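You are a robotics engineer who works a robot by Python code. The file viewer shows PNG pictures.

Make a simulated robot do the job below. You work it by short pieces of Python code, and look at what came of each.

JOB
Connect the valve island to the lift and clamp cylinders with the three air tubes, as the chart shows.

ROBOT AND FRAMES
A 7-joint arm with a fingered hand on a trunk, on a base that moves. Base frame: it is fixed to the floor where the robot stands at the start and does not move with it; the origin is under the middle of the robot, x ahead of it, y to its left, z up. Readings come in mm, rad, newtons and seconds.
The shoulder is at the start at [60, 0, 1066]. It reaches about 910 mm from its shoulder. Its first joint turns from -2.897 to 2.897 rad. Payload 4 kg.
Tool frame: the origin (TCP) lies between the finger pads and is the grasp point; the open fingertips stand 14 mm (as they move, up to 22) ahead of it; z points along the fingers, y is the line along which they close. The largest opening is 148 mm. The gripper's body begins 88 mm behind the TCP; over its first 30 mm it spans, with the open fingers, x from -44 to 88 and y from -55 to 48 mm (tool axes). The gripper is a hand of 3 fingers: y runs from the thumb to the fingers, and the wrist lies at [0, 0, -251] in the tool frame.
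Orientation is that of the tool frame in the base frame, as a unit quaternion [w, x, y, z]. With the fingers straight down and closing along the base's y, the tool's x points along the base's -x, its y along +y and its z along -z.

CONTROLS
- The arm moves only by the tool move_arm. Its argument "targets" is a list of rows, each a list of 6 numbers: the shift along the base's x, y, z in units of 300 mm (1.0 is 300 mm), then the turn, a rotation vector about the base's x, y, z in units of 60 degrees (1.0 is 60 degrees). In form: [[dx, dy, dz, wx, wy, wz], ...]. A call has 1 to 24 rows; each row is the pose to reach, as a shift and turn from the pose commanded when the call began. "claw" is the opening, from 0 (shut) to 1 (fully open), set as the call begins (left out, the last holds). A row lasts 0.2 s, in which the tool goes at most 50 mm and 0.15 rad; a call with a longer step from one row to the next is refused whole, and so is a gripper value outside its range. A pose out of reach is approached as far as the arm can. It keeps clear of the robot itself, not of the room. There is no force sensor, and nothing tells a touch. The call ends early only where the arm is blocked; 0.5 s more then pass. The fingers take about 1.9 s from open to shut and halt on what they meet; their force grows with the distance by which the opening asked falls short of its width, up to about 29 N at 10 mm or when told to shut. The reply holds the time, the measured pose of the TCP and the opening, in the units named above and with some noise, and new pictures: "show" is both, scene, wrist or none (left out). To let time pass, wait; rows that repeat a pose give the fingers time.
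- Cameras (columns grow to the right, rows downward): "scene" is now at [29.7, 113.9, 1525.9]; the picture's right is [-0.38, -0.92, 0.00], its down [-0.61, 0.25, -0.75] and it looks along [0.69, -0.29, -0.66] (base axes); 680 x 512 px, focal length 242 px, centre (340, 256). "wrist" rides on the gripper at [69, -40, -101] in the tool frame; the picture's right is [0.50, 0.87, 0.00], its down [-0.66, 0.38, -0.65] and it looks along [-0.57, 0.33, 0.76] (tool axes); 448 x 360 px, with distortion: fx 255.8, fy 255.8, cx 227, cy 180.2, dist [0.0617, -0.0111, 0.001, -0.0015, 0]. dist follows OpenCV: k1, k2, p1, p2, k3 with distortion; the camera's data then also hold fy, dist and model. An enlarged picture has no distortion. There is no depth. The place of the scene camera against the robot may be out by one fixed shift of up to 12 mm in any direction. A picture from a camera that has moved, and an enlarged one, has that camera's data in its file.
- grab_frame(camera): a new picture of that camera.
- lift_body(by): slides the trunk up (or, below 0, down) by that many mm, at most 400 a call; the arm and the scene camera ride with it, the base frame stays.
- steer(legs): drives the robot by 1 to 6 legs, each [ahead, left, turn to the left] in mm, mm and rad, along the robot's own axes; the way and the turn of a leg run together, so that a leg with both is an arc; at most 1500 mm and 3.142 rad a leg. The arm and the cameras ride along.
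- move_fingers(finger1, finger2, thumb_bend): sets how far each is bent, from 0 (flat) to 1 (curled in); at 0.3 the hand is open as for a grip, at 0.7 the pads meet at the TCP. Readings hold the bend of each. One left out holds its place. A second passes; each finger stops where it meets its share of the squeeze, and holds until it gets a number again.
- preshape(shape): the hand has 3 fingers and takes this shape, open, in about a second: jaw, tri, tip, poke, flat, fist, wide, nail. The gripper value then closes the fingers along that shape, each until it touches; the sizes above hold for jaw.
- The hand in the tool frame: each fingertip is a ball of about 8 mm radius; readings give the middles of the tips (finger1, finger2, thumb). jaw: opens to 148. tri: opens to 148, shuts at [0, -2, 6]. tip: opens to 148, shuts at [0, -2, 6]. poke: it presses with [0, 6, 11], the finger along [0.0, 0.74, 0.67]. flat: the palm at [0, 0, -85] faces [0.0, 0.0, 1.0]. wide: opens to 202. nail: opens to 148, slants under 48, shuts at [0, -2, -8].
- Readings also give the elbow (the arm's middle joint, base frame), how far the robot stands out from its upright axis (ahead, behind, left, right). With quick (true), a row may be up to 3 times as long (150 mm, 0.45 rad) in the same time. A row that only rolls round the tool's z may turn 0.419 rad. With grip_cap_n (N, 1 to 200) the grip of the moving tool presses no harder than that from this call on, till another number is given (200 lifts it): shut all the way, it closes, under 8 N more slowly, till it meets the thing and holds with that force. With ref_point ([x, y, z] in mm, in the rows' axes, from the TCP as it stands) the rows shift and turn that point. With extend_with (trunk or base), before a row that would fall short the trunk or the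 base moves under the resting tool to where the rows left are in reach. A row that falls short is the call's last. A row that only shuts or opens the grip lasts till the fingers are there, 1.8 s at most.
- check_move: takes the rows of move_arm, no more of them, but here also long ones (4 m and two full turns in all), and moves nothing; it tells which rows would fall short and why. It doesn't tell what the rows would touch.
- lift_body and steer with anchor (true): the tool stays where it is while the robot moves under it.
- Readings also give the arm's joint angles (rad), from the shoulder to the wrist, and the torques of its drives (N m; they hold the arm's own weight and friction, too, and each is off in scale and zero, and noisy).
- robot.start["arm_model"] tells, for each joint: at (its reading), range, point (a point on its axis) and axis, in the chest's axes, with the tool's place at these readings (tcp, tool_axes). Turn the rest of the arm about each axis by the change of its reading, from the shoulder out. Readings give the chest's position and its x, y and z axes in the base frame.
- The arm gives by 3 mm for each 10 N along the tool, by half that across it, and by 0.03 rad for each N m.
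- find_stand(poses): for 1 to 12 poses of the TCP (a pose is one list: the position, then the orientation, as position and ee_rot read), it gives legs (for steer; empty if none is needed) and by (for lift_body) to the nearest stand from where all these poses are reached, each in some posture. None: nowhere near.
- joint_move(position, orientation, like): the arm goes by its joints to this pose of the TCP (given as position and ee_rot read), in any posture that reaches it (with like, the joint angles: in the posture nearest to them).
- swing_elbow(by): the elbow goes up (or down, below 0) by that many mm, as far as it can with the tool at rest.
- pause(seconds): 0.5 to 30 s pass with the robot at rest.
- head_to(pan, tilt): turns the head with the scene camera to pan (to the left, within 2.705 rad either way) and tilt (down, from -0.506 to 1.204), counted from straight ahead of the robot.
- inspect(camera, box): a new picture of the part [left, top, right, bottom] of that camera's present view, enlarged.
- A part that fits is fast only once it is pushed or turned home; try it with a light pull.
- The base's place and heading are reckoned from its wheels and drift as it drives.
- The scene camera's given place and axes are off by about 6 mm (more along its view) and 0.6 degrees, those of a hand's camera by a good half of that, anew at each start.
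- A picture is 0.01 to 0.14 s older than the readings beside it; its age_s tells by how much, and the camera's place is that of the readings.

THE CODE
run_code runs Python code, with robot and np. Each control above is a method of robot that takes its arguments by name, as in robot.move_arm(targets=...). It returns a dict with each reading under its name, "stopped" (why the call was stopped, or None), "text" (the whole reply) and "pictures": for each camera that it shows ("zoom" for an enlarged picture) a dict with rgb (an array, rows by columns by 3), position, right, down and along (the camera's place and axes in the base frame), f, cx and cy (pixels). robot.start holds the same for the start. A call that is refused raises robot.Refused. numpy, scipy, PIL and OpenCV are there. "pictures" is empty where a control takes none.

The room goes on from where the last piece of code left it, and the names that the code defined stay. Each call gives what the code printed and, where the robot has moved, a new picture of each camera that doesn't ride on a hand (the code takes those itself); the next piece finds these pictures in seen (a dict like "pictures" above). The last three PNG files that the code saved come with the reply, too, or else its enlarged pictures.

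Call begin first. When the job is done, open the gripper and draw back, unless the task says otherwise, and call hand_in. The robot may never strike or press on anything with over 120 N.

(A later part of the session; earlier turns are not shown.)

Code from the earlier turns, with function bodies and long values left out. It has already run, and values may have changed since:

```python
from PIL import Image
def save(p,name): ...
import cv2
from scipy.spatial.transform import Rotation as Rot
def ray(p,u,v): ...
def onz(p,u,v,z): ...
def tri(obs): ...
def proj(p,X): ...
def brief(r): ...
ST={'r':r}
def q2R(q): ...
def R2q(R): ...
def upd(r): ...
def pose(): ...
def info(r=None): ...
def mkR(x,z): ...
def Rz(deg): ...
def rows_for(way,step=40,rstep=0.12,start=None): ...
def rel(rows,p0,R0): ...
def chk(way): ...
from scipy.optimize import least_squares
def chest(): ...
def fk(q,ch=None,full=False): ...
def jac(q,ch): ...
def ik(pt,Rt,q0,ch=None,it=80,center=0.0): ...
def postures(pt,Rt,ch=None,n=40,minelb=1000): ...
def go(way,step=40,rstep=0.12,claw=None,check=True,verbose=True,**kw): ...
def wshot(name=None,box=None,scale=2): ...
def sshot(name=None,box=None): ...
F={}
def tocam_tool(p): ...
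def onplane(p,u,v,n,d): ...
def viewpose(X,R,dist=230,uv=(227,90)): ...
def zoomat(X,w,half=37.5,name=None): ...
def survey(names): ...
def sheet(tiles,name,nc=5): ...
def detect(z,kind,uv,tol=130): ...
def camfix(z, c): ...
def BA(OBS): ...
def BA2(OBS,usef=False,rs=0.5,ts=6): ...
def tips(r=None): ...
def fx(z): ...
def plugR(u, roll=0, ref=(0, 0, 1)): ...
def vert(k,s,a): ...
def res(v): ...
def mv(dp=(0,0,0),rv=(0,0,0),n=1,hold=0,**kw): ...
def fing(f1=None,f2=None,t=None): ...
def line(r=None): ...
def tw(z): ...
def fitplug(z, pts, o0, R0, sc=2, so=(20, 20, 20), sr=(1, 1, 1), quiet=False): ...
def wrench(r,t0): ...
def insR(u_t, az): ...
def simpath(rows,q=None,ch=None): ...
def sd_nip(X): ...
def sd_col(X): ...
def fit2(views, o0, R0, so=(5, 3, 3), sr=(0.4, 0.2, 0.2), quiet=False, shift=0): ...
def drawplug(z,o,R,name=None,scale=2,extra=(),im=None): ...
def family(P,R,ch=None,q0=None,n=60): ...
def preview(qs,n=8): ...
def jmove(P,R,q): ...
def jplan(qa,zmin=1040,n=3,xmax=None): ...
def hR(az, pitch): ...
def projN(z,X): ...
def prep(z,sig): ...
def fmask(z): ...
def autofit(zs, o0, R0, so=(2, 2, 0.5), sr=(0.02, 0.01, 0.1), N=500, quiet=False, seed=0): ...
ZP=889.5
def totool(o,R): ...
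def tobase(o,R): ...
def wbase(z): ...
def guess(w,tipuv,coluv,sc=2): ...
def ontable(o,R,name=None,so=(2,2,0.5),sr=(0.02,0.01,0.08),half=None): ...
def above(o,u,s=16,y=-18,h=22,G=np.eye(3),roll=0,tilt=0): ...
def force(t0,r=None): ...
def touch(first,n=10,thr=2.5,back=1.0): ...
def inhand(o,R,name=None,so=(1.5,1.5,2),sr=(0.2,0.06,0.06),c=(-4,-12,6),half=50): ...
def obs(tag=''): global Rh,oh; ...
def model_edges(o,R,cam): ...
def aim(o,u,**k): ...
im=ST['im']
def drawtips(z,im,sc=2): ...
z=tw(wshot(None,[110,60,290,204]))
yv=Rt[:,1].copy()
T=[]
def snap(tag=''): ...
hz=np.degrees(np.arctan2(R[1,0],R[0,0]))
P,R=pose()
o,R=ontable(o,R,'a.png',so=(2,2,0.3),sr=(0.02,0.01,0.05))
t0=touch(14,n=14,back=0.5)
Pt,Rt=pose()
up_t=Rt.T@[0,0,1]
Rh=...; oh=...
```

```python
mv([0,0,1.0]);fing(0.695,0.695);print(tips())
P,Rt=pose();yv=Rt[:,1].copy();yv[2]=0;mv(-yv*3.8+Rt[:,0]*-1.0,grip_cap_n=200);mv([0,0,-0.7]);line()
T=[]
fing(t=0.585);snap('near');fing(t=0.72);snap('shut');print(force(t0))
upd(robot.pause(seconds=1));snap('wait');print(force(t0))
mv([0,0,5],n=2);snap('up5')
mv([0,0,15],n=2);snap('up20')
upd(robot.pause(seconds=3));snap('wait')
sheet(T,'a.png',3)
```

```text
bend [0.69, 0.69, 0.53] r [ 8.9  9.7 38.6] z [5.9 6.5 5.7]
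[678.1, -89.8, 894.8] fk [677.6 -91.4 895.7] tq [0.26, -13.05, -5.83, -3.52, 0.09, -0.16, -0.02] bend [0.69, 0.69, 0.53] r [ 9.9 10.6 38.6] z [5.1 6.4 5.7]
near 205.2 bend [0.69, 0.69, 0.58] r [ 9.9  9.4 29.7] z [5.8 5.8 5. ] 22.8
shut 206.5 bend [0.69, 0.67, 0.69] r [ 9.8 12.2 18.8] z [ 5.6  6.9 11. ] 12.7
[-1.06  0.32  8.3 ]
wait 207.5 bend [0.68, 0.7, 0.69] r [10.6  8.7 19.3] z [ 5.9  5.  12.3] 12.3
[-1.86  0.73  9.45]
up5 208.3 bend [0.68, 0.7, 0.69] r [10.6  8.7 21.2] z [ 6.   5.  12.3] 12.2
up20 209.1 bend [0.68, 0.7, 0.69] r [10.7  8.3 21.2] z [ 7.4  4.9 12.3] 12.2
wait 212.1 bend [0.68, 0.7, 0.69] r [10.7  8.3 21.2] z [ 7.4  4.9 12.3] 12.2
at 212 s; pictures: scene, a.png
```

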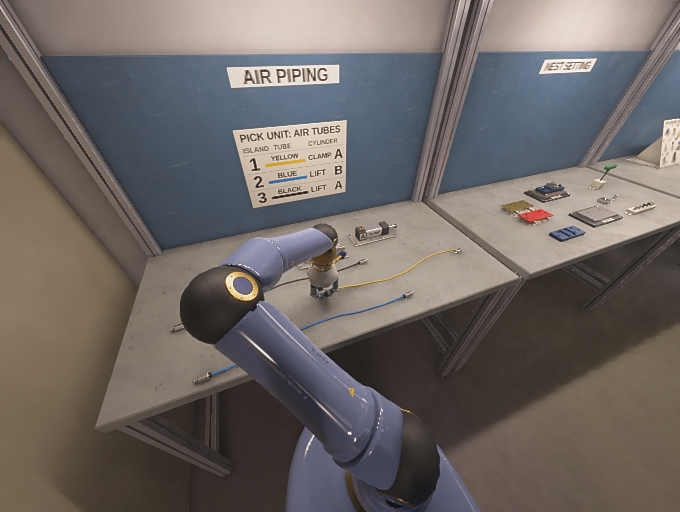

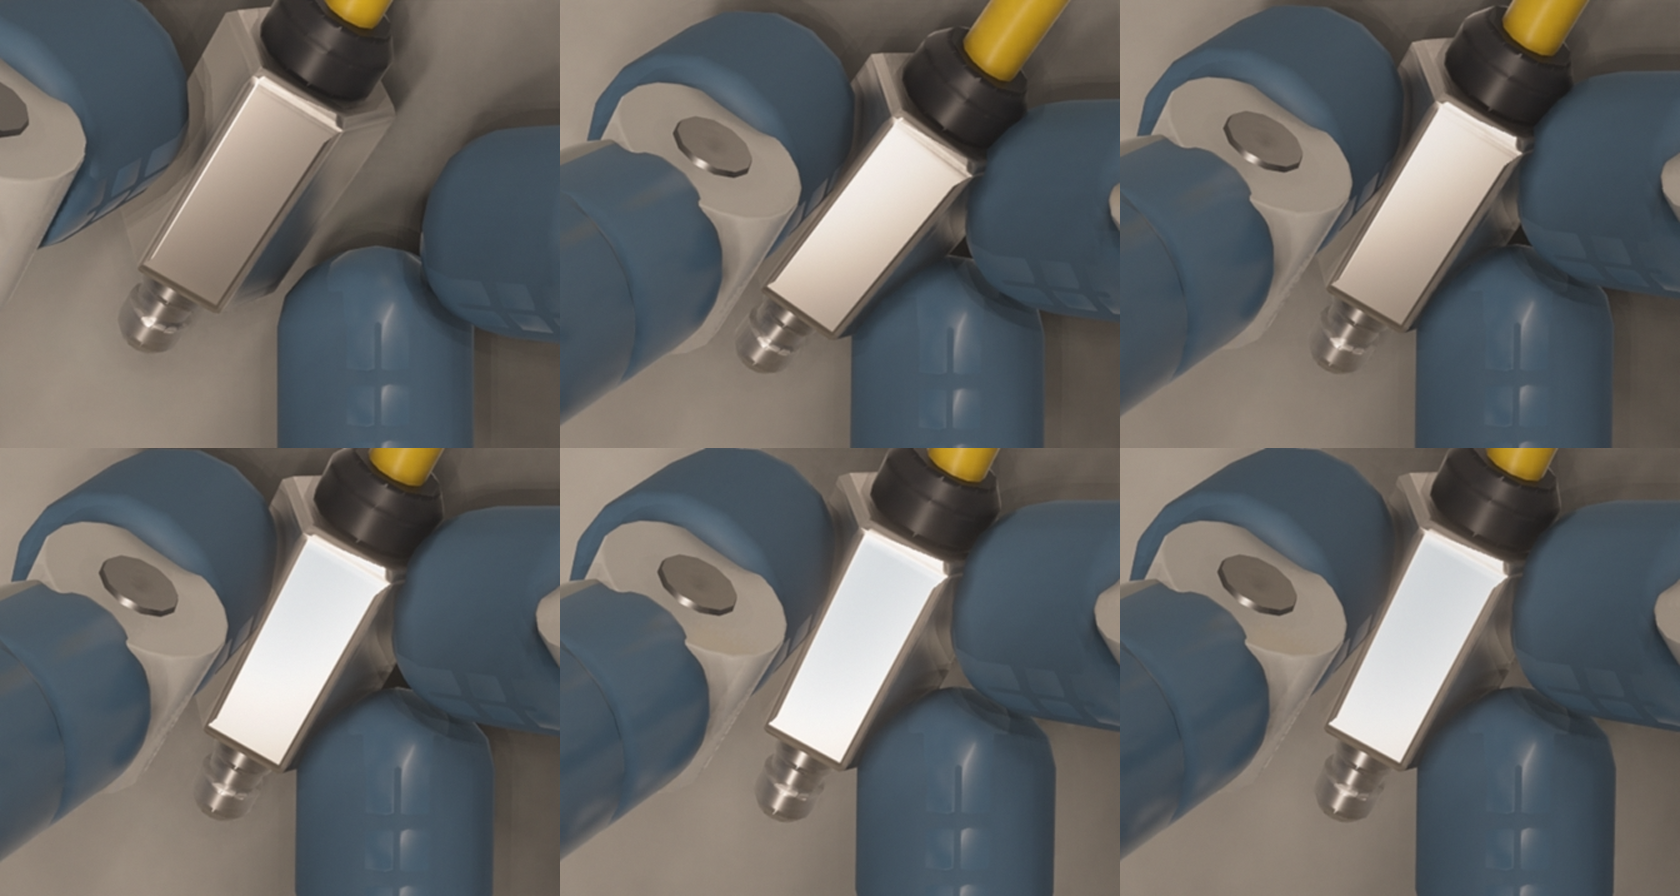

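```python
T=[]
P,R=pose()
way=[(P+[0,0,20],hR(-95,65)),(P+[0,0,30],hR(-85,45))]
for w_ in way: go([w_],rstep=0.06);snap()
upd(robot.pause(seconds=2));snap('wait')
P,R=pose()
for hz_,pt in((-60,30),(-50,10),(-45,0)):
    simpath(rows_for([(P+[0,0,15],hR(hz_,pt))],50,0.25))
    print()
sheet(T,'a.png',3)
```

```text
t 214.1 pos [678.4, -91.1, 935.6] x [-0.085, -0.904, 0.419] z [-0.035, -0.417, -0.908] open 0.6 stop None
  J [-1.045, 1.115, -1.464, 1.766, 0.766, 1.138, 2.592] elbow [434.1, 210.2, 1206.5] base [166.2, -9.7, -0.103] chestz 1061.3
 214.1 bend [0.69, 0.64, 0.7] r [ 9.2 16.8  9.5] z [6.1 7.4 9.2] 0.6
t 215.9 pos [680.3, -91.9, 944.5] x [0.061, -0.701, 0.711] z [0.065, -0.708, -0.703] open 0.5 stop None
  J [-1.243, 1.304, -1.529, 1.857, 0.66, 0.951, 2.611] elbow [396.1, 265.4, 1148.2] base [166.2, -9.7, -0.103] chestz 1061.3
 215.9 bend [0.69, 0.64, 0.7] r [ 9.2 16.8  9.5] z [6.1 7.4 9.2] 0.5
wait 217.9 bend [0.69, 0.64, 0.7] r [ 9.2 16.8  9.5] z [6.1 7.4 9.2] 0.5
[-1.33  1.34 -1.55  1.97  0.72  0.79  2.49] 0.0 elb [ 370.  283. 1138.] wr [ 634.   95. 1110.]
[-1.41  1.36 -1.55  2.09  0.78  0.62  2.36] 0.0 elb [ 345.  295. 1133.] wr [ 602.   99. 1098.]
[-1.48  1.33 -1.51  2.2   0.85  0.4   2.21] 0.0 elb [ 325.  301. 1139.] wr [ 572.   96. 1085.]

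[-1.36  1.4  -1.55  1.99  0.72  0.76  2.53] 0.0 elb [ 362.  291. 1118.] wr [ 627.  104. 1096.]
[-1.46  1.49 -1.54  2.12  0.81  0.55  2.44] 0.0 elb [ 331.  307. 1089.] wr [ 590.  112. 1067.]
[-1.54  1.54 -1.47  2.24  0.91  0.31  2.35] 0.0 elb [ 304.  316. 1067.] wr [ 554.  110. 1036.]
[-1.58  1.53 -1.35  2.35  1.03 -0.01  2.24] 0.0 elb [ 292.  319. 1067.] wr [ 522.   97. 1003.]

[-1.36  1.41 -1.56  1.99  0.73  0.77  2.55] 0.0 elb [ 363.  291. 1115.] wr [ 629.  105. 1094.]
[-1.46  1.52 -1.54  2.11  0.81  0.58  2.49] 0.0 elb [ 332.  308. 1079.] wr [ 593.  114. 1064.]
[-1.54  1.61 -1.49  2.22  0.91  0.37  2.43] 0.0 elb [ 304.  316. 1046.] wr [ 559.  114. 1030.]
[-1.6   1.67 -1.4   2.31  1.03  0.13  2.36] 0.0 elb [ 284.  318. 1020.] wr [529. 104. 995.]
[-1.6   1.65 -1.24  2.38  1.16 -0.22  2.27] 0.0 elb [ 284.  318. 1024.] wr [503.  85. 960.]
at 218 s; pictures: scene, a.png
```

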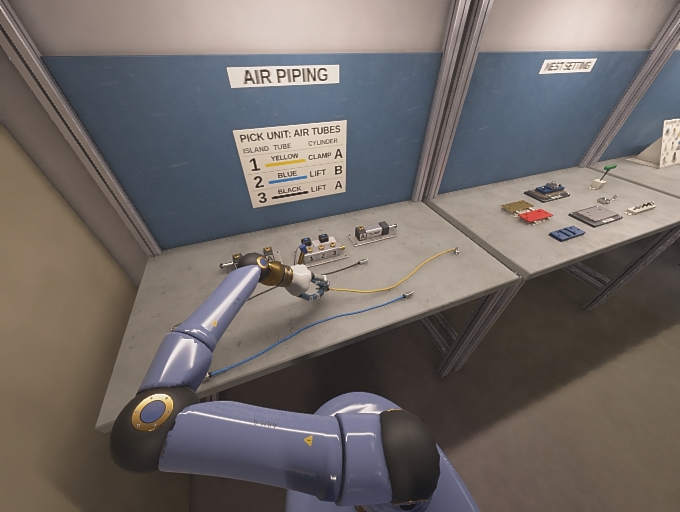

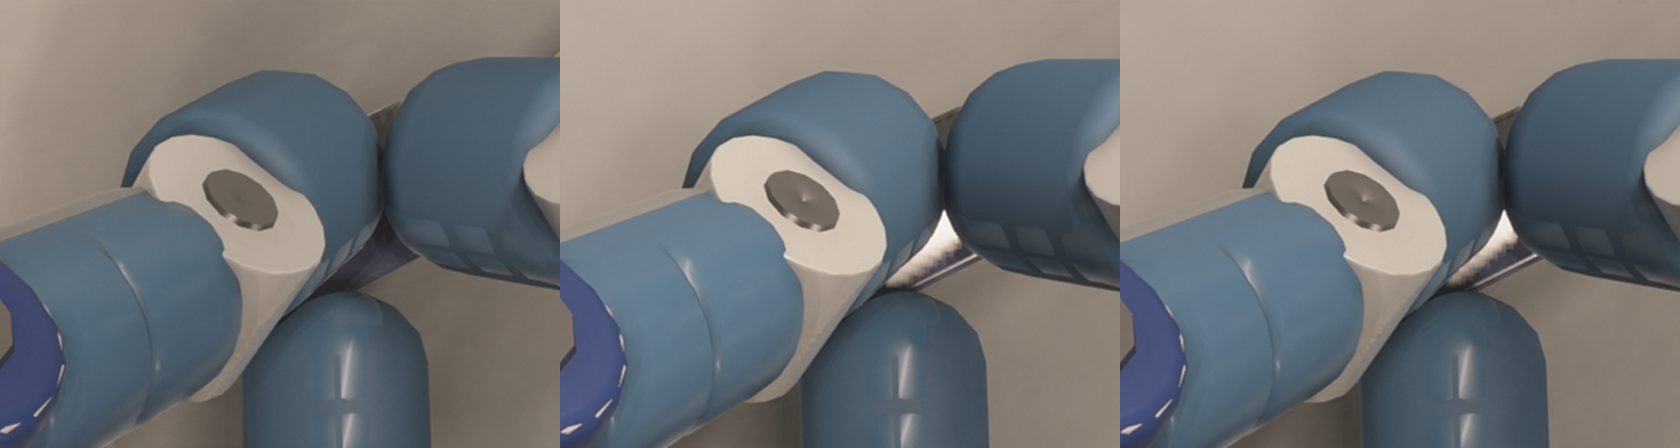

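```python
sshot('a.png',[295,265,350,306])
P,R=pose();go([(P+[0,0,-15],hR(-95,75)),(P+[0,0,-38],hR(-98,85))],step=10,rstep=0.06);line()
fing(0.62,0.58,0.58);fing(0.55,0.55,0.5)
mv([0,0,40],n=3)
P,R=pose();go([(P,hR(-98,90))],verbose=False)
upd(robot.swing_elbow(by=40));info()
w=wbase(wshot('b.png'))
```

```text
t 221.1 pos [679.8, -91.1, 909.0] x [-0.135, -0.987, 0.089] z [-0.01, -0.088, -0.996] open 0.5 stop None
  J [-0.838, 0.972, -1.316, 1.785, 0.937, 1.18, 2.429] elbow [458.0, 149.5, 1245.5] base [166.2, -9.7, -0.103] chestz 1061.8
[679.8, -91.1, 909.0] fk [680.7 -90.4 908.4] tq [0.48, -12.74, -4.96, -2.74, -0.01, 0.14, -0.01] bend [0.69, 0.64, 0.7] r [10.4 17.4  7.5] z [6.3 9.3 8.4]
t 225.9 pos [680.4, -91.5, 946.2] x [-0.141, -0.99, -0.001] z [-0.004, 0.002, -1.0] open 55.1 stop None
  J [-0.7, 0.705, -1.094, 1.742, 0.689, 1.14, 2.574] elbow [434.9, 91.1, 1310.1] base [166.2, -9.6, -0.101] chestz 1061.8
at 226 s; pictures: scene, a.png, b.png
```

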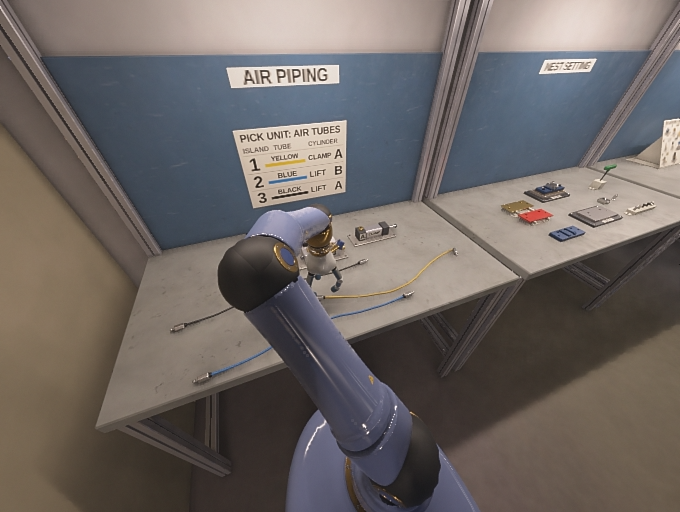

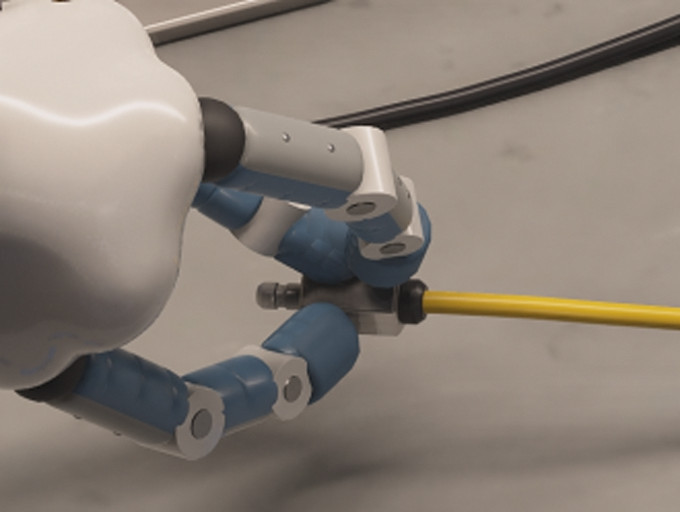

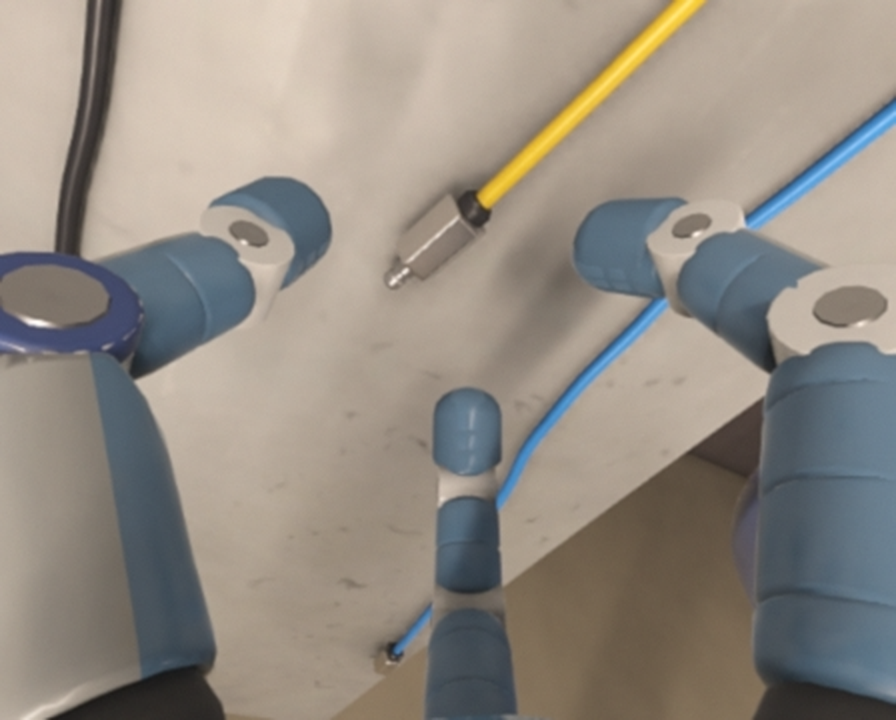

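```python
o,R=guess(w,(391,284),(485,200));o,R=ontable(o,R)
fing(0.695,0.695,0.53)
def approach(o,R,s=13,roll=3,G=np.eye(3),name=None):
    Pa,Ra=above(o,R[:,0],s=s,y=-17,h=24,roll=roll,G=G);go([(Pa,Ra)],verbose=False);upd(robot.pause(seconds=0.5))
    o,R=ontable(o,R,name,so=(2,2,0.3),sr=(0.02,0.01,0.05))
    aim(o,R[:,0],s=s,y=-17,h=24,roll=roll,G=G)
    t0=touch(18,n=12,thr=2.2,back=1.0)
    Pt,Rt=pose();up_t=Rt.T@[0,0,1]
    oh,Rh=inhand(np.array([-s,-17,5.8+21.5*np.sin(np.radians(roll))]),plugR([1,0,0],ref=up_t),name,so=(2,2,0.2),sr=(0.01,0.005,0.06),c=(-3,-15,6))
    return o,R,t0,oh,Rh
o,R,t0,oh,Rh=approach(o,R,name='b.png')
P,Rt=pose();yv=Rt[:,1].copy();yv[2]=0;mv(yv*(oh[1]+13*Rh[1,0]+12)+Rt[:,0]*(oh[0]+13),grip_cap_n=7);line()
T=[]
fing(0.695,0.695,0.57);snap('near');fing(t=0.72);snap('shut');print(force(t0))
upd(robot.pause(seconds=1));snap('wait');print(force(t0))
mv([0,0,5],n=2);snap('up5')
mv([0,0,15],n=2);snap('up20')
upd(robot.pause(seconds=3));snap('wait')
sheet(T,'a.png',3)
```

```text
len 44.9
o [692.28 -71.32 889.53] u [-0.418, -0.908, -0.0] n [-0.01  0.01  1.  ] tip [697.72 -59.51 889.53] score 64.1
o [690.84 -71.33 889.56] u [-0.418, -0.908, 0.004] n [-0.01  0.01  1.  ] tip [696.27 -59.52 889.51] score 62.8
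19 [0.1 0.2 0.2] 899.0 | 20 [0.1 0.1 0.4] 898.8 | 21 [ 0.1  0.  -0.4] 896.9 | 22 [-0.6  0.1  1. ] 896.8 | 23 [0.2 0.4 0.8] 894.6 | 24 [-0.8  0.4  4.7] 894.3 | 
o [-12.7  -17.75   7.1 ] u [1.0, 0.001, -0.005] n [-0.   -0.05 -1.  ] tip [-25.7  -17.76   7.16] score 61.9
[672.3, -79.2, 895.2] fk [674.  -78.3 894.4] tq [0.92, -12.67, -5.02, -4.38, -0.09, -0.19, 0.02] bend [0.69, 0.69, 0.53] r [11.   9.6 39.2] z [5.9 6.6 5.4]
near 236.7 bend [0.69, 0.69, 0.56] r [10.2  9.6 34.6] z [6.6 6.6 4.7] 25.3
shut 238.0 bend [0.69, 0.69, 0.63] r [ 9.2 11.  26.3] z [6.  5.6 9. ] 17.8
[ 1.6  -0.58  2.09]
wait 239.0 bend [0.69, 0.69, 0.64] r [10.   9.2 25.4] z [ 6.2  5.7 10.2] 16.9
[ 1.13 -0.57  4.14]
up5 239.8 bend [0.69, 0.68, 0.65] r [11.1 11.2 24.1] z [6.2 5.5 9.6] 17.1
up20 240.7 bend [0.68, 0.69, 0.66] r [11.7  9.3 19.9] z [5.9 6.2 8.7] 13.0
wait 243.7 bend [0.68, 0.67, 0.67] r [11.  12.3 18.9] z [7.3 6.5 9.1] 11.7
at 244 s; pictures: scene, b.png, a.png
```

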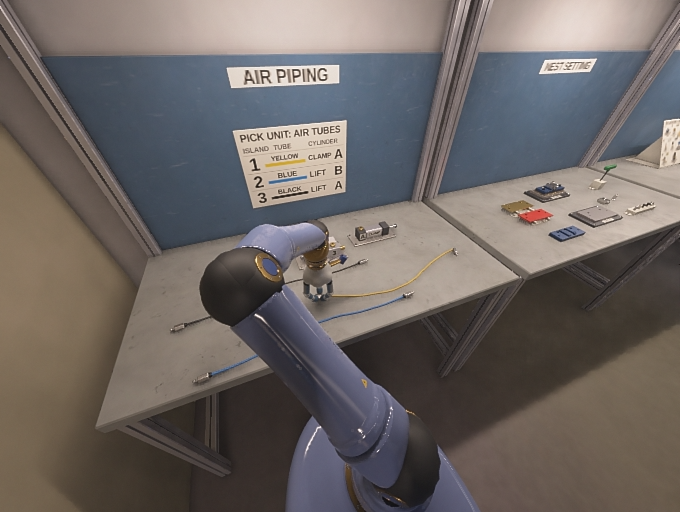

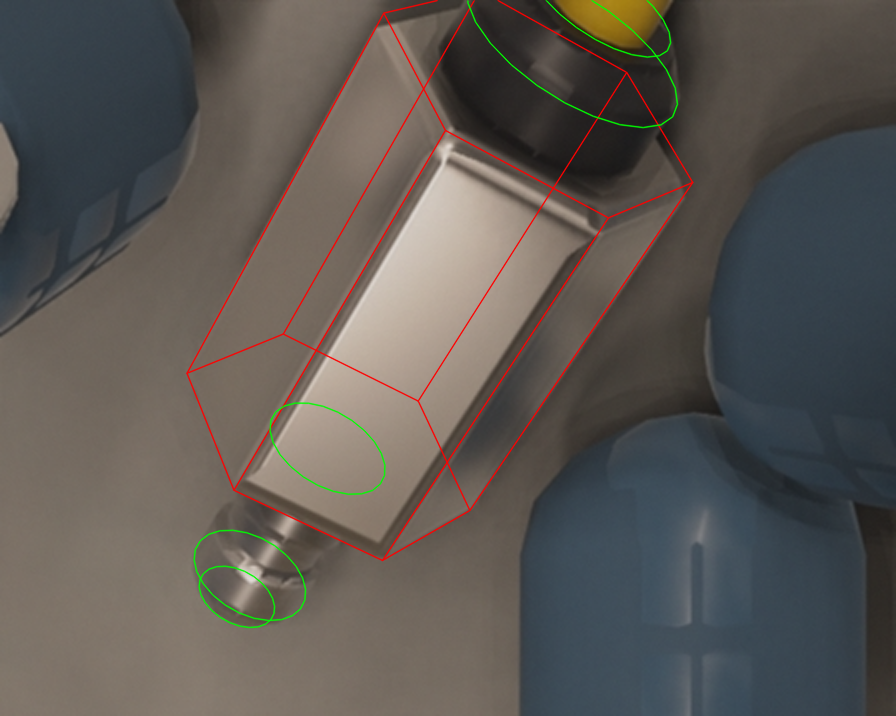

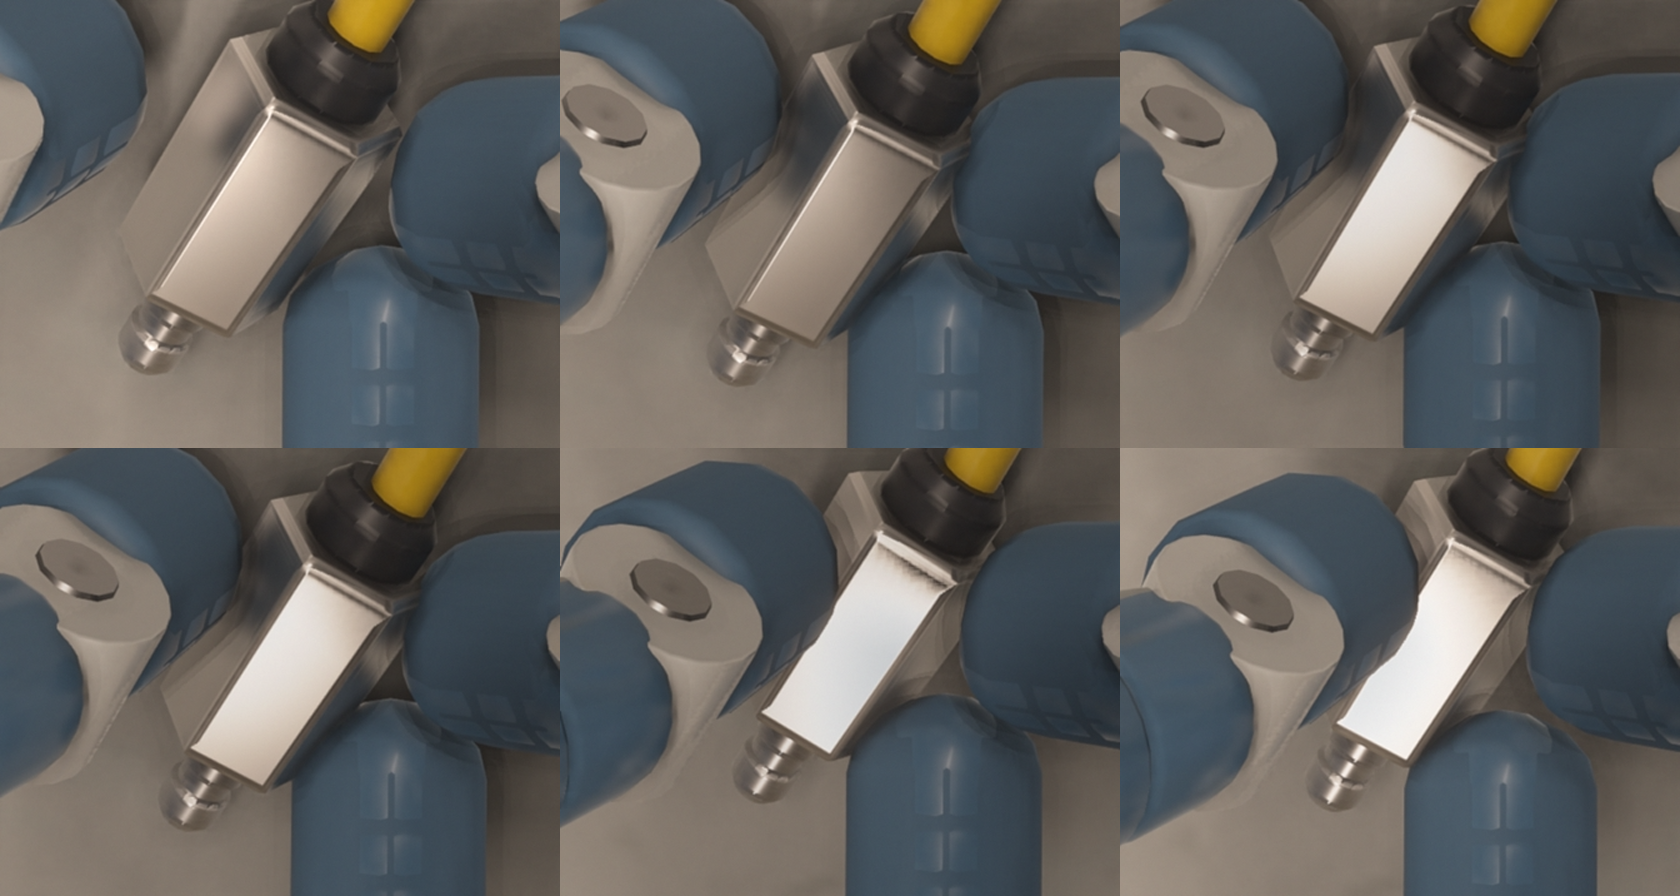

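```python
mv([0,0,-9],n=2);ts=[mv([0,0,-1])['joint torques'] for i in range(2)];t0=np.mean(ts,0);T=[]
for i in range(12):
    r=mv([0,0,-1]);f=force(t0);print(12+i,f.round(1),fk(np.array(r['joint angles']))[0][2].round(1),tips(),r['opening'])
    if i%2: snap()
    if f[2]>14:break
sheet(T,'a.png',3)
```

```text
12 [ 0.5 -0.  -0.5] 903.0 bend [0.68, 0.67, 0.67] r [10.6 12.3 18.9] z [6.  6.5 9.1] 11.6
13 [0.4 0.5 1.6] 903.2 bend [0.68, 0.67, 0.67] r [10.3 12.3 18.9] z [6.2 6.5 9.1] 11.5
 246.4 bend [0.68, 0.67, 0.67] r [10.3 12.3 18.9] z [6.2 6.5 9.1] 11.5
14 [1.  0.5 2.7] 902.4 bend [0.68, 0.67, 0.67] r [11.  12.  18.7] z [6.3 7.2 8.6] 11.4
15 [0.2 0.1 6.3] 902.3 bend [0.68, 0.68, 0.67] r [10.8 12.  18.7] z [5.1 7.2 8.6] 11.5
 247.5 bend [0.68, 0.68, 0.67] r [10.8 12.  18.7] z [5.1 7.2 8.6] 11.5
16 [0.9 0.2 7.7] 902.0 bend [0.68, 0.68, 0.67] r [10.8 12.  18.3] z [5.1 7.2 8. ] 11.0
17 [ 0.9  0.3 10.2] 901.0 bend [0.68, 0.68, 0.67] r [10.3 12.  18.3] z [5.8 7.2 8. ] 10.9
 248.4 bend [0.68, 0.68, 0.67] r [10.3 12.  18.3] z [5.8 7.2 8. ] 10.9
18 [0.1 0.6 9.9] 900.1 bend [0.69, 0.68, 0.67] r [ 9.8 10.8 18.8] z [6.3 7.2 8.6] 11.7
19 [ 0.4  0.6 11.2] 900.2 bend [0.69, 0.68, 0.66] r [ 9.8 10.7 18.8] z [6.3 6.  8.6] 11.6
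 249.2 bend [0.69, 0.68, 0.66] r [ 9.8 10.7 18.8] z [6.3 6.  8.6] 11.6
20 [ 0.7  0.9 13. ] 900.9 bend [0.69, 0.68, 0.66] r [ 9.8 10.7 18.8] z [6.3 6.  8.6] 11.6
21 [ 0.6  1.  15.2] 900.6 bend [0.69, 0.68, 0.66] r [ 9.8 10.7 19.9] z [6.3 6.  8.5] 11.8
 250.1 bend [0.69, 0.68, 0.66] r [ 9.8 10.7 19.9] z [6.3 6.  8.5] 11.8
at 250 s; pictures: scene, a.png
```

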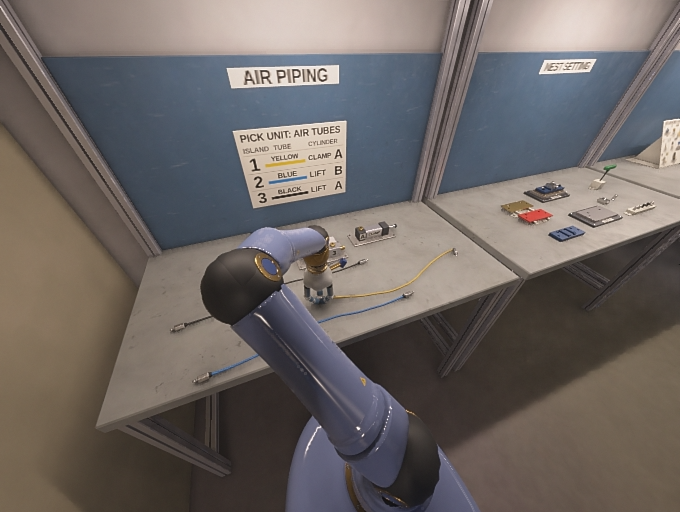

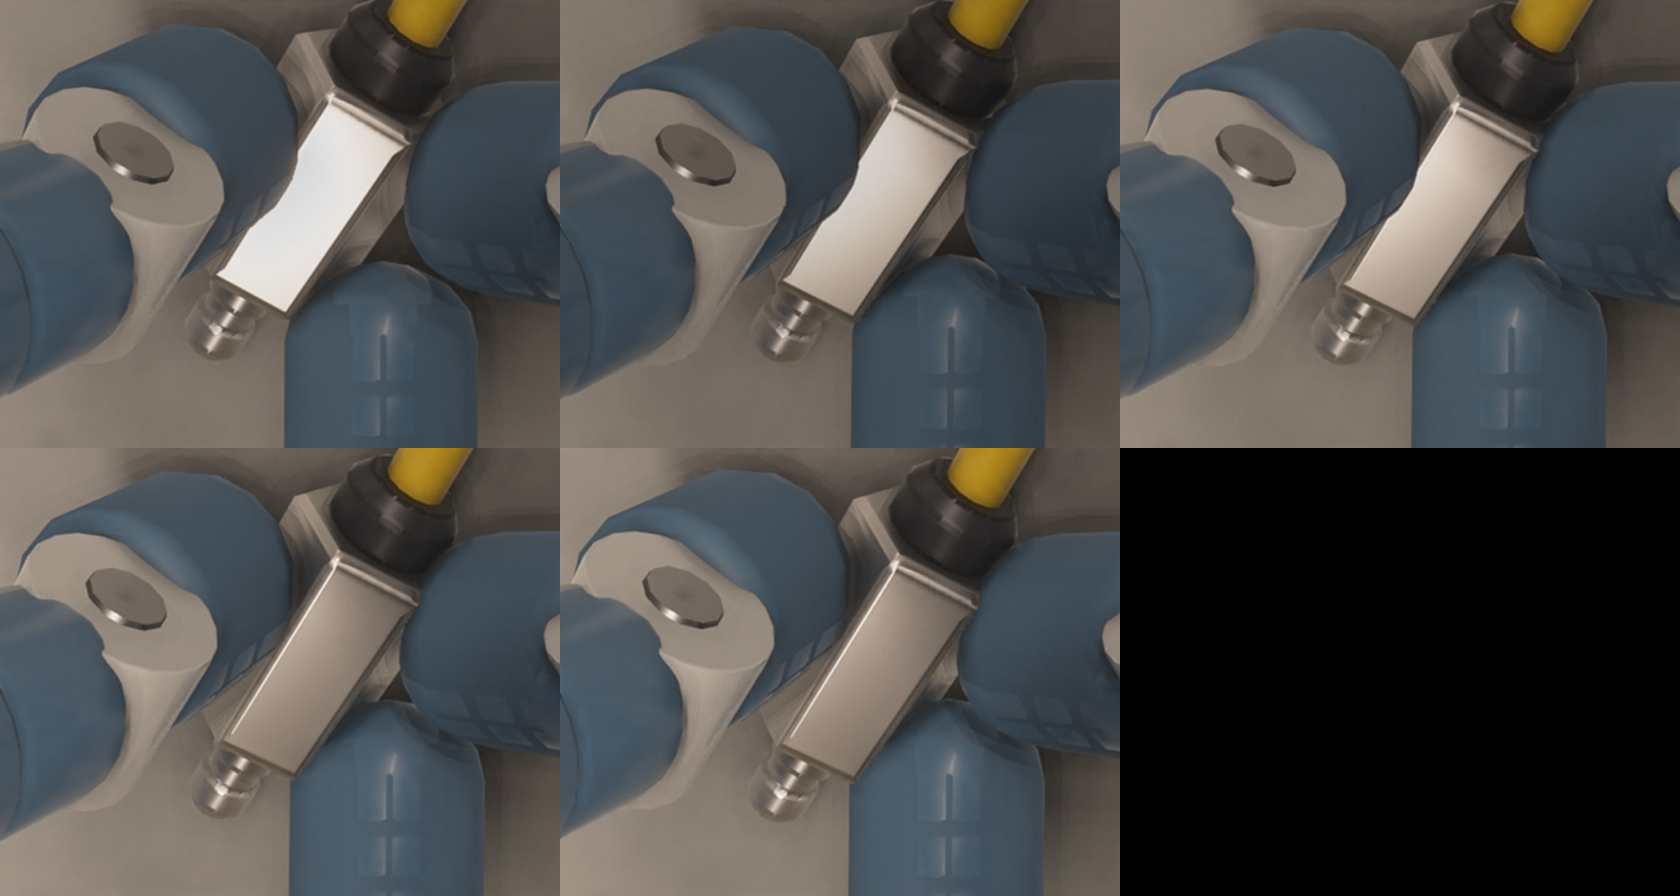

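```python
T=[]
mv([0,0,8],n=4);snap('up')
mv([0,0,25],n=8);snap('up')
P,R=pose();u=R[:,0].copy();u[2]=0;u/=np.linalg.norm(u);h=np.cross([0,0,1],u);print(u,h)
def rollR(a): return mkR(u,h*np.sin(np.radians(a))+np.array([0,0,-np.cos(np.radians(a))]))
way=[(P+[20,0,10],rollR(30)),(P+[50,-10,20],rollR(60)),(P+[70,-20,30],rollR(80))]
rows=rows_for(way,30,0.12);print(robot.check_move(targets=rel(rows,P,R))['text']);simpath(rows[::2])
go(way[:1],step=10,rstep=0.03);snap('30')
go(way[1:2],step=10,rstep=0.03);snap('60')
sheet(T,'a.png',2)
```

```text
up 251.3 bend [0.69, 0.68, 0.66] r [ 9.8 10.7 19.9] z [6.3 6.  8.5] 12.6
up 253.3 bend [0.69, 0.68, 0.67] r [ 9.8 10.7 20. ] z [6.3 6.  9.7] 12.7
[-0.42 -0.91  0.  ] [ 0.91 -0.42  0.  ]
every row is in reach
fingertips at the last pose, as now bent (base frame): [[746.0, -109.0, 950.0], [753.0, -93.0, 950.0], [757.0, -105.0, 975.0]]
[-0.91  0.73 -1.24  1.94  0.86  0.92  2.75] 0.0 elb [ 411.  129. 1305.] wr [ 641.  -62. 1176.]
[-1.07  0.68 -1.31  2.11  1.04  0.63  2.62] 0.0 elb [ 379.  146. 1317.] wr [ 600.  -38. 1164.]
[-1.09  0.54 -1.19  2.25  1.35  0.25  2.32] 0.0 elb [ 354.  121. 1343.] wr [ 567.  -20. 1141.]
[-0.34  0.29 -0.23  2.35  0.83 -0.38  2.7 ] 0.0 elb [ 353.    8. 1374.] wr [ 543.   -8. 1110.]
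[-0.17  0.37 -0.02  2.42  0.63 -0.74  2.91] 0.0 elb [ 380.   -5. 1362.] wr [ 527.    1. 1072.]
[-0.05  0.52  0.13  2.44  0.53 -1.14  2.98] 0.0 elb [ 424.  -21. 1335.] wr [ 520.    4. 1025.]
t 257.0 pos [694.7, -80.9, 937.7] x [-0.412, -0.911, 0.002] z [0.453, -0.207, -0.867] open 12.7 stop None
  J [-1.045, 0.524, -1.171, 2.19, 0.979, 0.354, 2.649] elbow [358.1, 112.9, 1346.8] base [166.2, -9.6, -0.103] chestz 1060.8
30 257.0 bend [0.69, 0.68, 0.67] r [ 9.8 10.7 20. ] z [6.3 6.  9.7] 12.7
t 261.1 pos [724.0, -87.7, 946.3] x [-0.417, -0.909, -0.0] z [0.789, -0.361, -0.497] open 12.6 stop None
  J [-0.316, 0.377, -0.173, 2.419, 0.597, -0.716, 2.981] elbow [379.2, 11.0, 1362.1] base [166.2, -9.7, -0.103] chestz 1060.5
60 261.1 bend [0.69, 0.68, 0.67] r [ 9.8 10.7 20. ] z [6.3 6.  9.7] 12.6
at 261 s; pictures: scene, a.png
```

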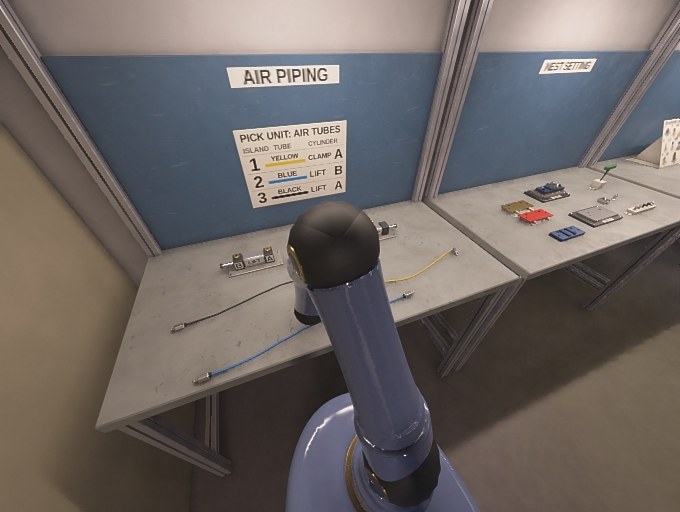

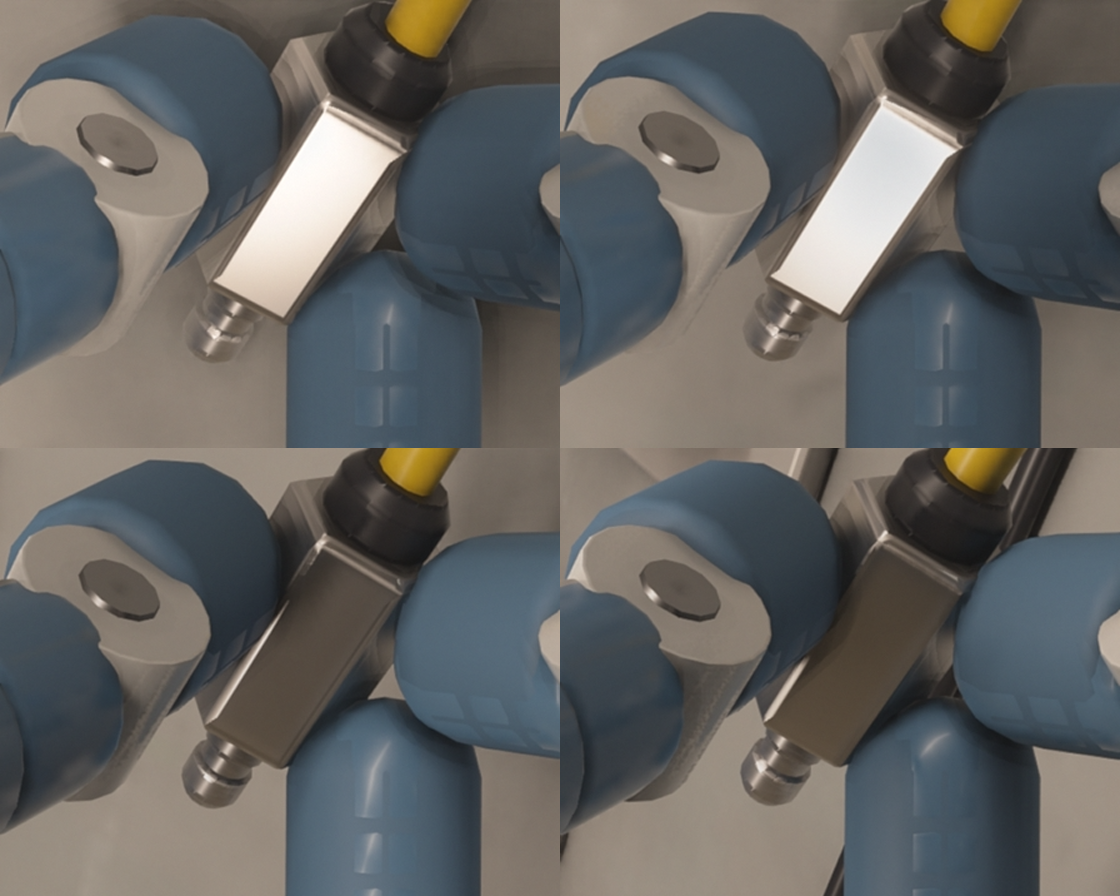

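```python
T=[]
def standR(roll,beta):
    ax=np.cross(u,[0,0,1]);return Rot.from_rotvec(ax*np.radians(beta)).as_matrix()@rollR(roll)
P,R=pose()
way=[(P+[10,0,10],standR(75,15)),(P+[20,0,15],standR(88,35)),(P+[30,0,20],standR(90,62)),(P+[40,0,25],standR(90,90))]
rows=rows_for(way,30,0.12);print(robot.check_move(targets=rel(rows,P,R))['text']);simpath(rows[::3])
for w_ in way:
    go([w_],step=10,rstep=0.03);snap()
    if ST['r']['opening']<9: break
sheet(T,'a.png',2)
```

```text
every row is in reach
fingertips at the last pose, as now bent (base frame): [[767.0, -96.0, 979.0], [767.0, -96.0, 962.0], [782.0, -74.0, 971.0]]
[-0.28  0.41 -0.1   2.43  0.64 -0.84  2.9 ] 0.0 elb [ 390.   11. 1355.] wr [ 524.   11. 1059.]
[-0.3   0.54 -0.06  2.42  0.68 -1.16  2.78] 0.0 elb [ 426.   24. 1330.] wr [ 521.   28. 1019.]
[-0.32  0.67 -0.09  2.4   0.62 -1.4   2.62] 0.0 elb [ 459.   34. 1301.] wr [519.  25. 981.]
[-0.36  0.73 -0.15  2.38  0.58 -1.47  2.36] 0.0 elb [ 470.   45. 1287.] wr [522.  19. 967.]
[-0.42  0.74 -0.23  2.36  0.58 -1.44  2.07] 0.0 elb [ 469.   58. 1285.] wr [528.  17. 967.]
[-0.49  0.75 -0.31  2.35  0.59 -1.4   1.8 ] 0.0 elb [ 465.   72. 1284.] wr [534.  17. 970.]
t 263.9 pos [734.0, -88.5, 957.1] x [-0.401, -0.88, 0.254] z [0.85, -0.461, -0.255] open 12.7 stop None
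  J [-0.429, 0.548, -0.204, 2.419, 0.672, -1.103, 2.845] elbow [419.5, 42.9, 1330.3] base [166.2, -9.7, -0.103] chestz 1060.6
 263.9 bend [0.69, 0.68, 0.67] r [ 9.8 10.3 20. ] z [6.3 5.8 9.7] 12.7
t 267.2 pos [744.7, -86.6, 961.4] x [-0.345, -0.746, 0.57] z [0.9, -0.436, -0.025] open 12.7 stop None
  J [-0.497, 0.752, -0.284, 2.389, 0.627, -1.415, 2.679] elbow [464.4, 72.6, 1284.7] base [166.2, -9.6, -0.103] chestz 1060.6
 267.2 bend [0.69, 0.68, 0.67] r [ 9.8 10.3 20. ] z [6.3 5.8 9.7] 12.7
t 270.8 pos [752.5, -88.3, 965.5] x [-0.188, -0.424, 0.886] z [0.911, -0.413, -0.005] open 13.2 stop None
  J [-0.6, 0.792, -0.421, 2.368, 0.6, -1.375, 2.283] elbow [462.7, 99.1, 1272.6] base [166.2, -9.6, -0.103] chestz 1060.5
 270.8 bend [0.7, 0.69, 0.67] r [ 8.6 10.8 20.8] z [4.6 6.2 9.4] 13.2
t 274.5 pos [767.0, -88.5, 971.2] x [-0.002, 0.002, 1.0] z [0.909, -0.416, 0.003] open 13.2 stop None
  J [-0.712, 0.826, -0.548, 2.332, 0.621, -1.288, 1.85] elbow [456.8, 123.9, 1268.2] base [166.2, -9.6, -0.103] chestz 1060.6
 274.5 bend [0.7, 0.69, 0.67] r [ 8.6 10.8 20.8] z [4.6 6.2 9.4] 13.2
at 275 s; pictures: scene, a.png
```

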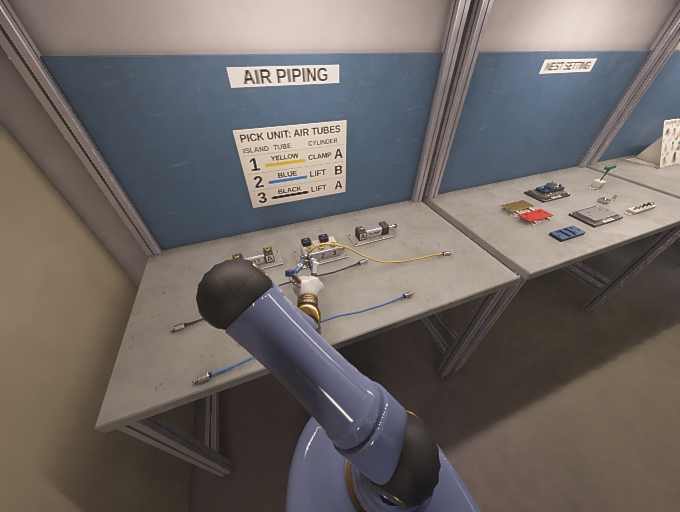

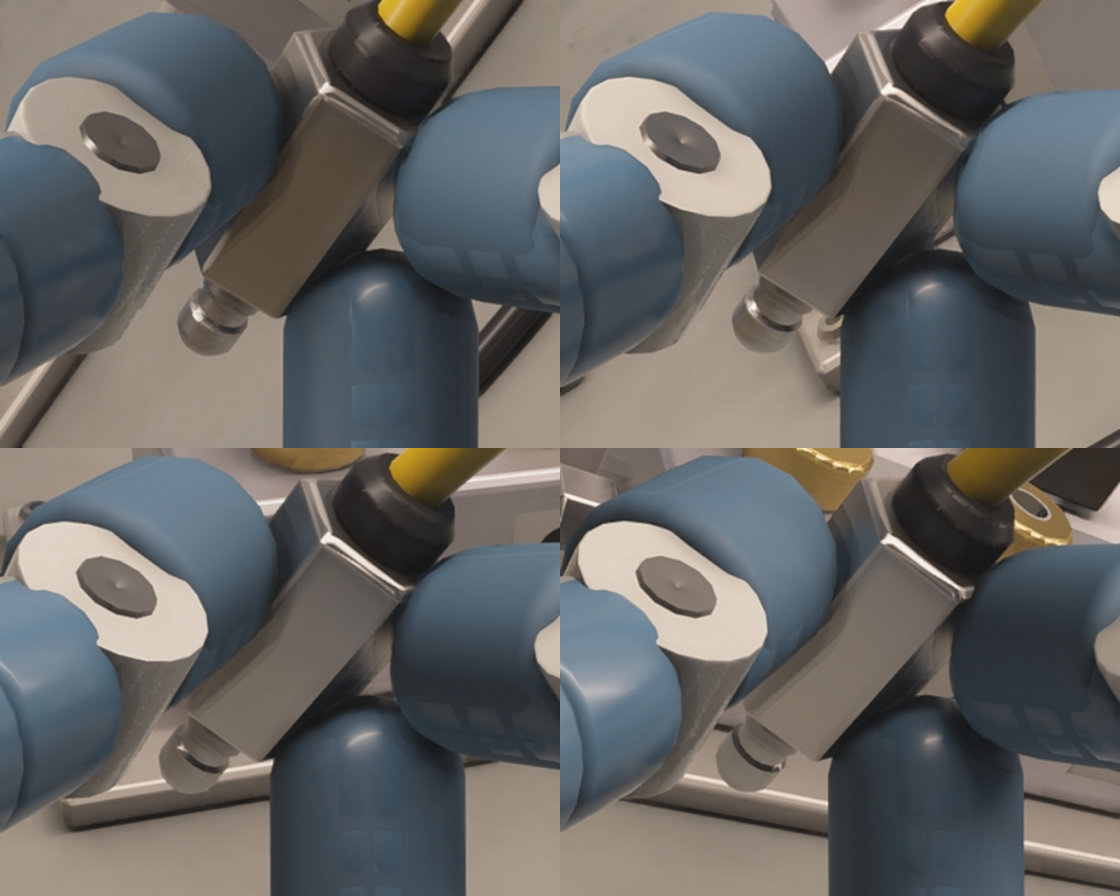

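```python
z=ST['z'];Image.fromarray(cv2.resize(z['rgb'],None,fx=2,fy=2,interpolation=cv2.INTER_CUBIC)).save('a.png')
P,R=pose();S=seen['scene'];uu=proj(S,P+[0,0,10]);print(uu)
zs=sshot('b.png',[uu[0]-28,uu[1]-21,uu[0]+28,uu[1]+21])
sshot('c.png',[270,210,470,360]);
```

```text
[310.43 260.72]
at 275 s; pictures: a.png, b.png, c.png
```

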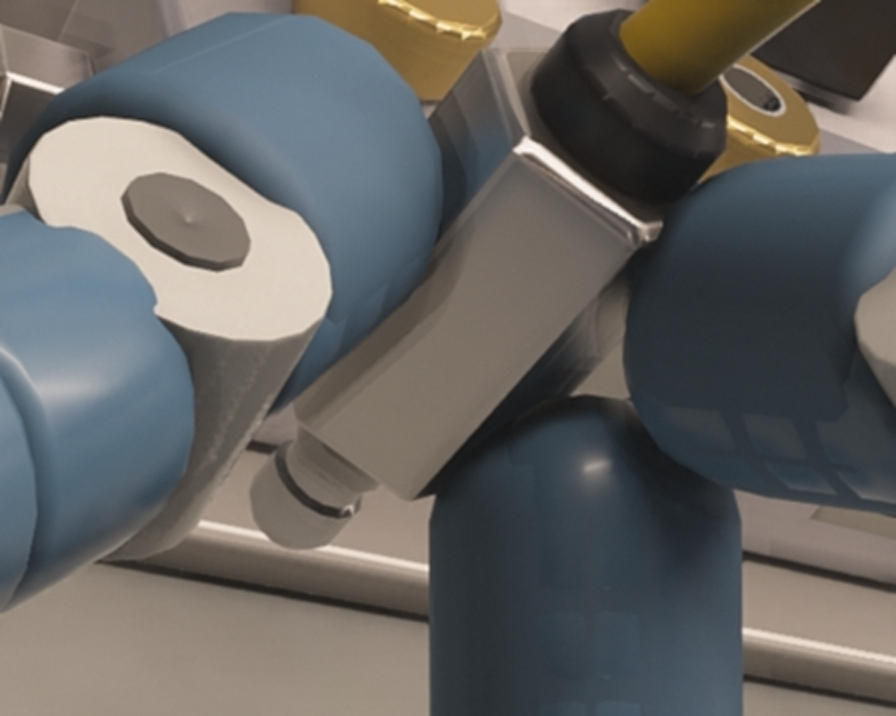

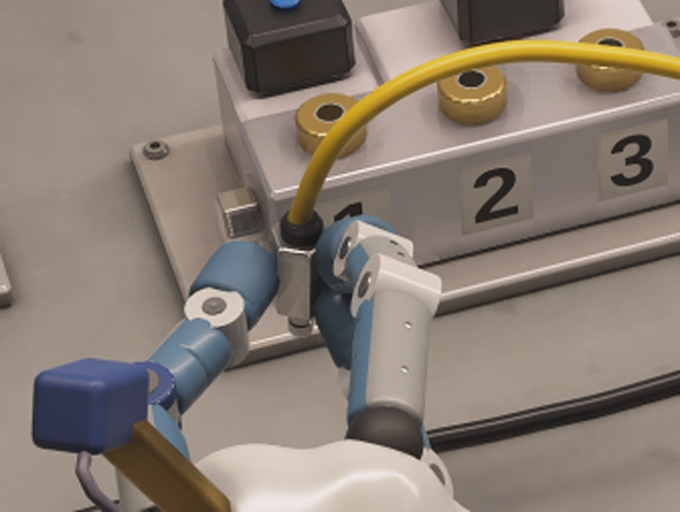

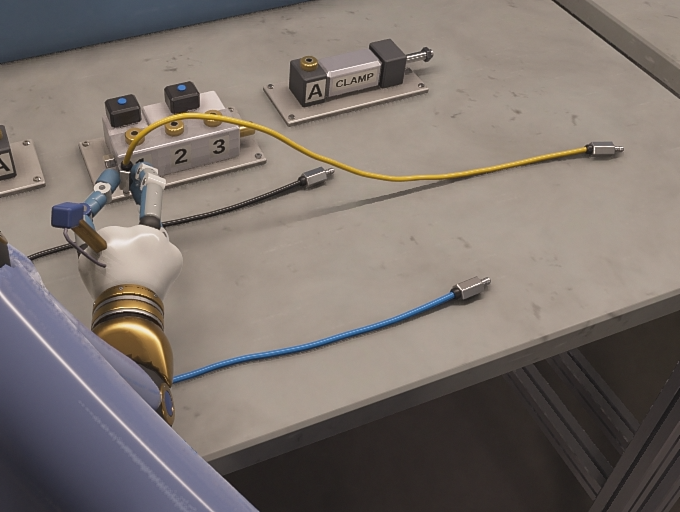

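```python
def scenefix(z,pts):
    def res(v): 
        q=camfix(z,np.r_[v[:3],v[3:]/100]);return np.r_[np.concatenate([(proj(q,X)-uv) for X,uv in pts])/1.0,v[:3]/8,v[3:]/1.0]
    s=least_squares(res,np.zeros(6));print('scene fix',s.x,s.fun[:-6].round(1));return np.r_[s.x[:3],s.x[3:]/100]
SC=scenefix(zs,[(F['p1'],(329,112)),(F['p2'],(472,78))])
def pavg():
    r=ST['r'];P,R=pose();return (P+fk(np.array(r['joint angles']))[0])/2,R
def stool(z):
    q=camfix(z,SC);P,R=z['tcp'];q['position']=R.T@(q['position']-P)
    for k in('right','down','along'):q[k]=R.T@q[k]
    return q
cw=[('v',1,1,(522,145)),('v',1,0,(297,418)),('v',2,1,(644,235)),('v',2,0,(412,497)),('v',0,1,(492,52)),('n',(250,497)),('n',(300,549)),('n',(345,527)),('n',(263,531)),('n',(325,544)),('c',(533,90)),('c',(727,115)),('c',(566,26))]
cs=[('v',1,1,(282,250)),('v',2,1,(311,251)),('v',1,0,(289,316)),('n',(301,336)),('n',(289,325)),('c',(280,228)),('c',(323,228))]
o0,R0=np.array([-14,-9,12.]),plugR([1,0.12,0],-0.1,ref=(0,0,-1))
oh,Rh=fit2([(z,2,cw)],o0,R0)
oh,Rh=fit2([(z,2,cw),(stool(zs),1,cs)],o0,R0,shift=1.2)
drawplug(z,oh,Rh,'a.png');drawplug(stool(zs),oh,Rh,'b.png',scale=1);
```

```text
scene fix [ 1.59 -2.1   0.7   0.25  0.22  0.18] [ 0.  -0.1 -0.   0.1]
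o [-13.81 -10.14  14.49] u [0.994, 0.1, -0.033] n [-0.01 -0.21 -0.98] tip [-26.74 -11.44  14.91] sd [0.69 0.28 0.92] [1.17 0.84 0.29] shift [0. 0. 0.] 
 res [ 0.4 -0.3  0.3  0.2  0.2  0.8 -0.4  0.6 -0.2 -1.6  0.6  0.2  0.  -0.3  0.   0.   0.8  0.4]
o [-13.84 -10.13  14.56] u [0.995, 0.098, -0.031] n [-0.01 -0.2  -0.98] tip [-26.77 -11.4   14.97] sd [0.57 0.25 0.78] [1.13 0.68 0.27] shift [-0.41 -0.6  -0.52] 
 res [ 0.5 -0.1  0.5  0.5  0.4  0.6 -0.   0.6 -0.5 -1.6  0.7  0.2  0.  -0.2  0.  -0.1  1.1  0.  -0.8 -0.4  0.5  1.5 -4.  -1.3 -0.4 -0.1  0.3 -1.2]
at 275 s; pictures: a.png, b.png
```

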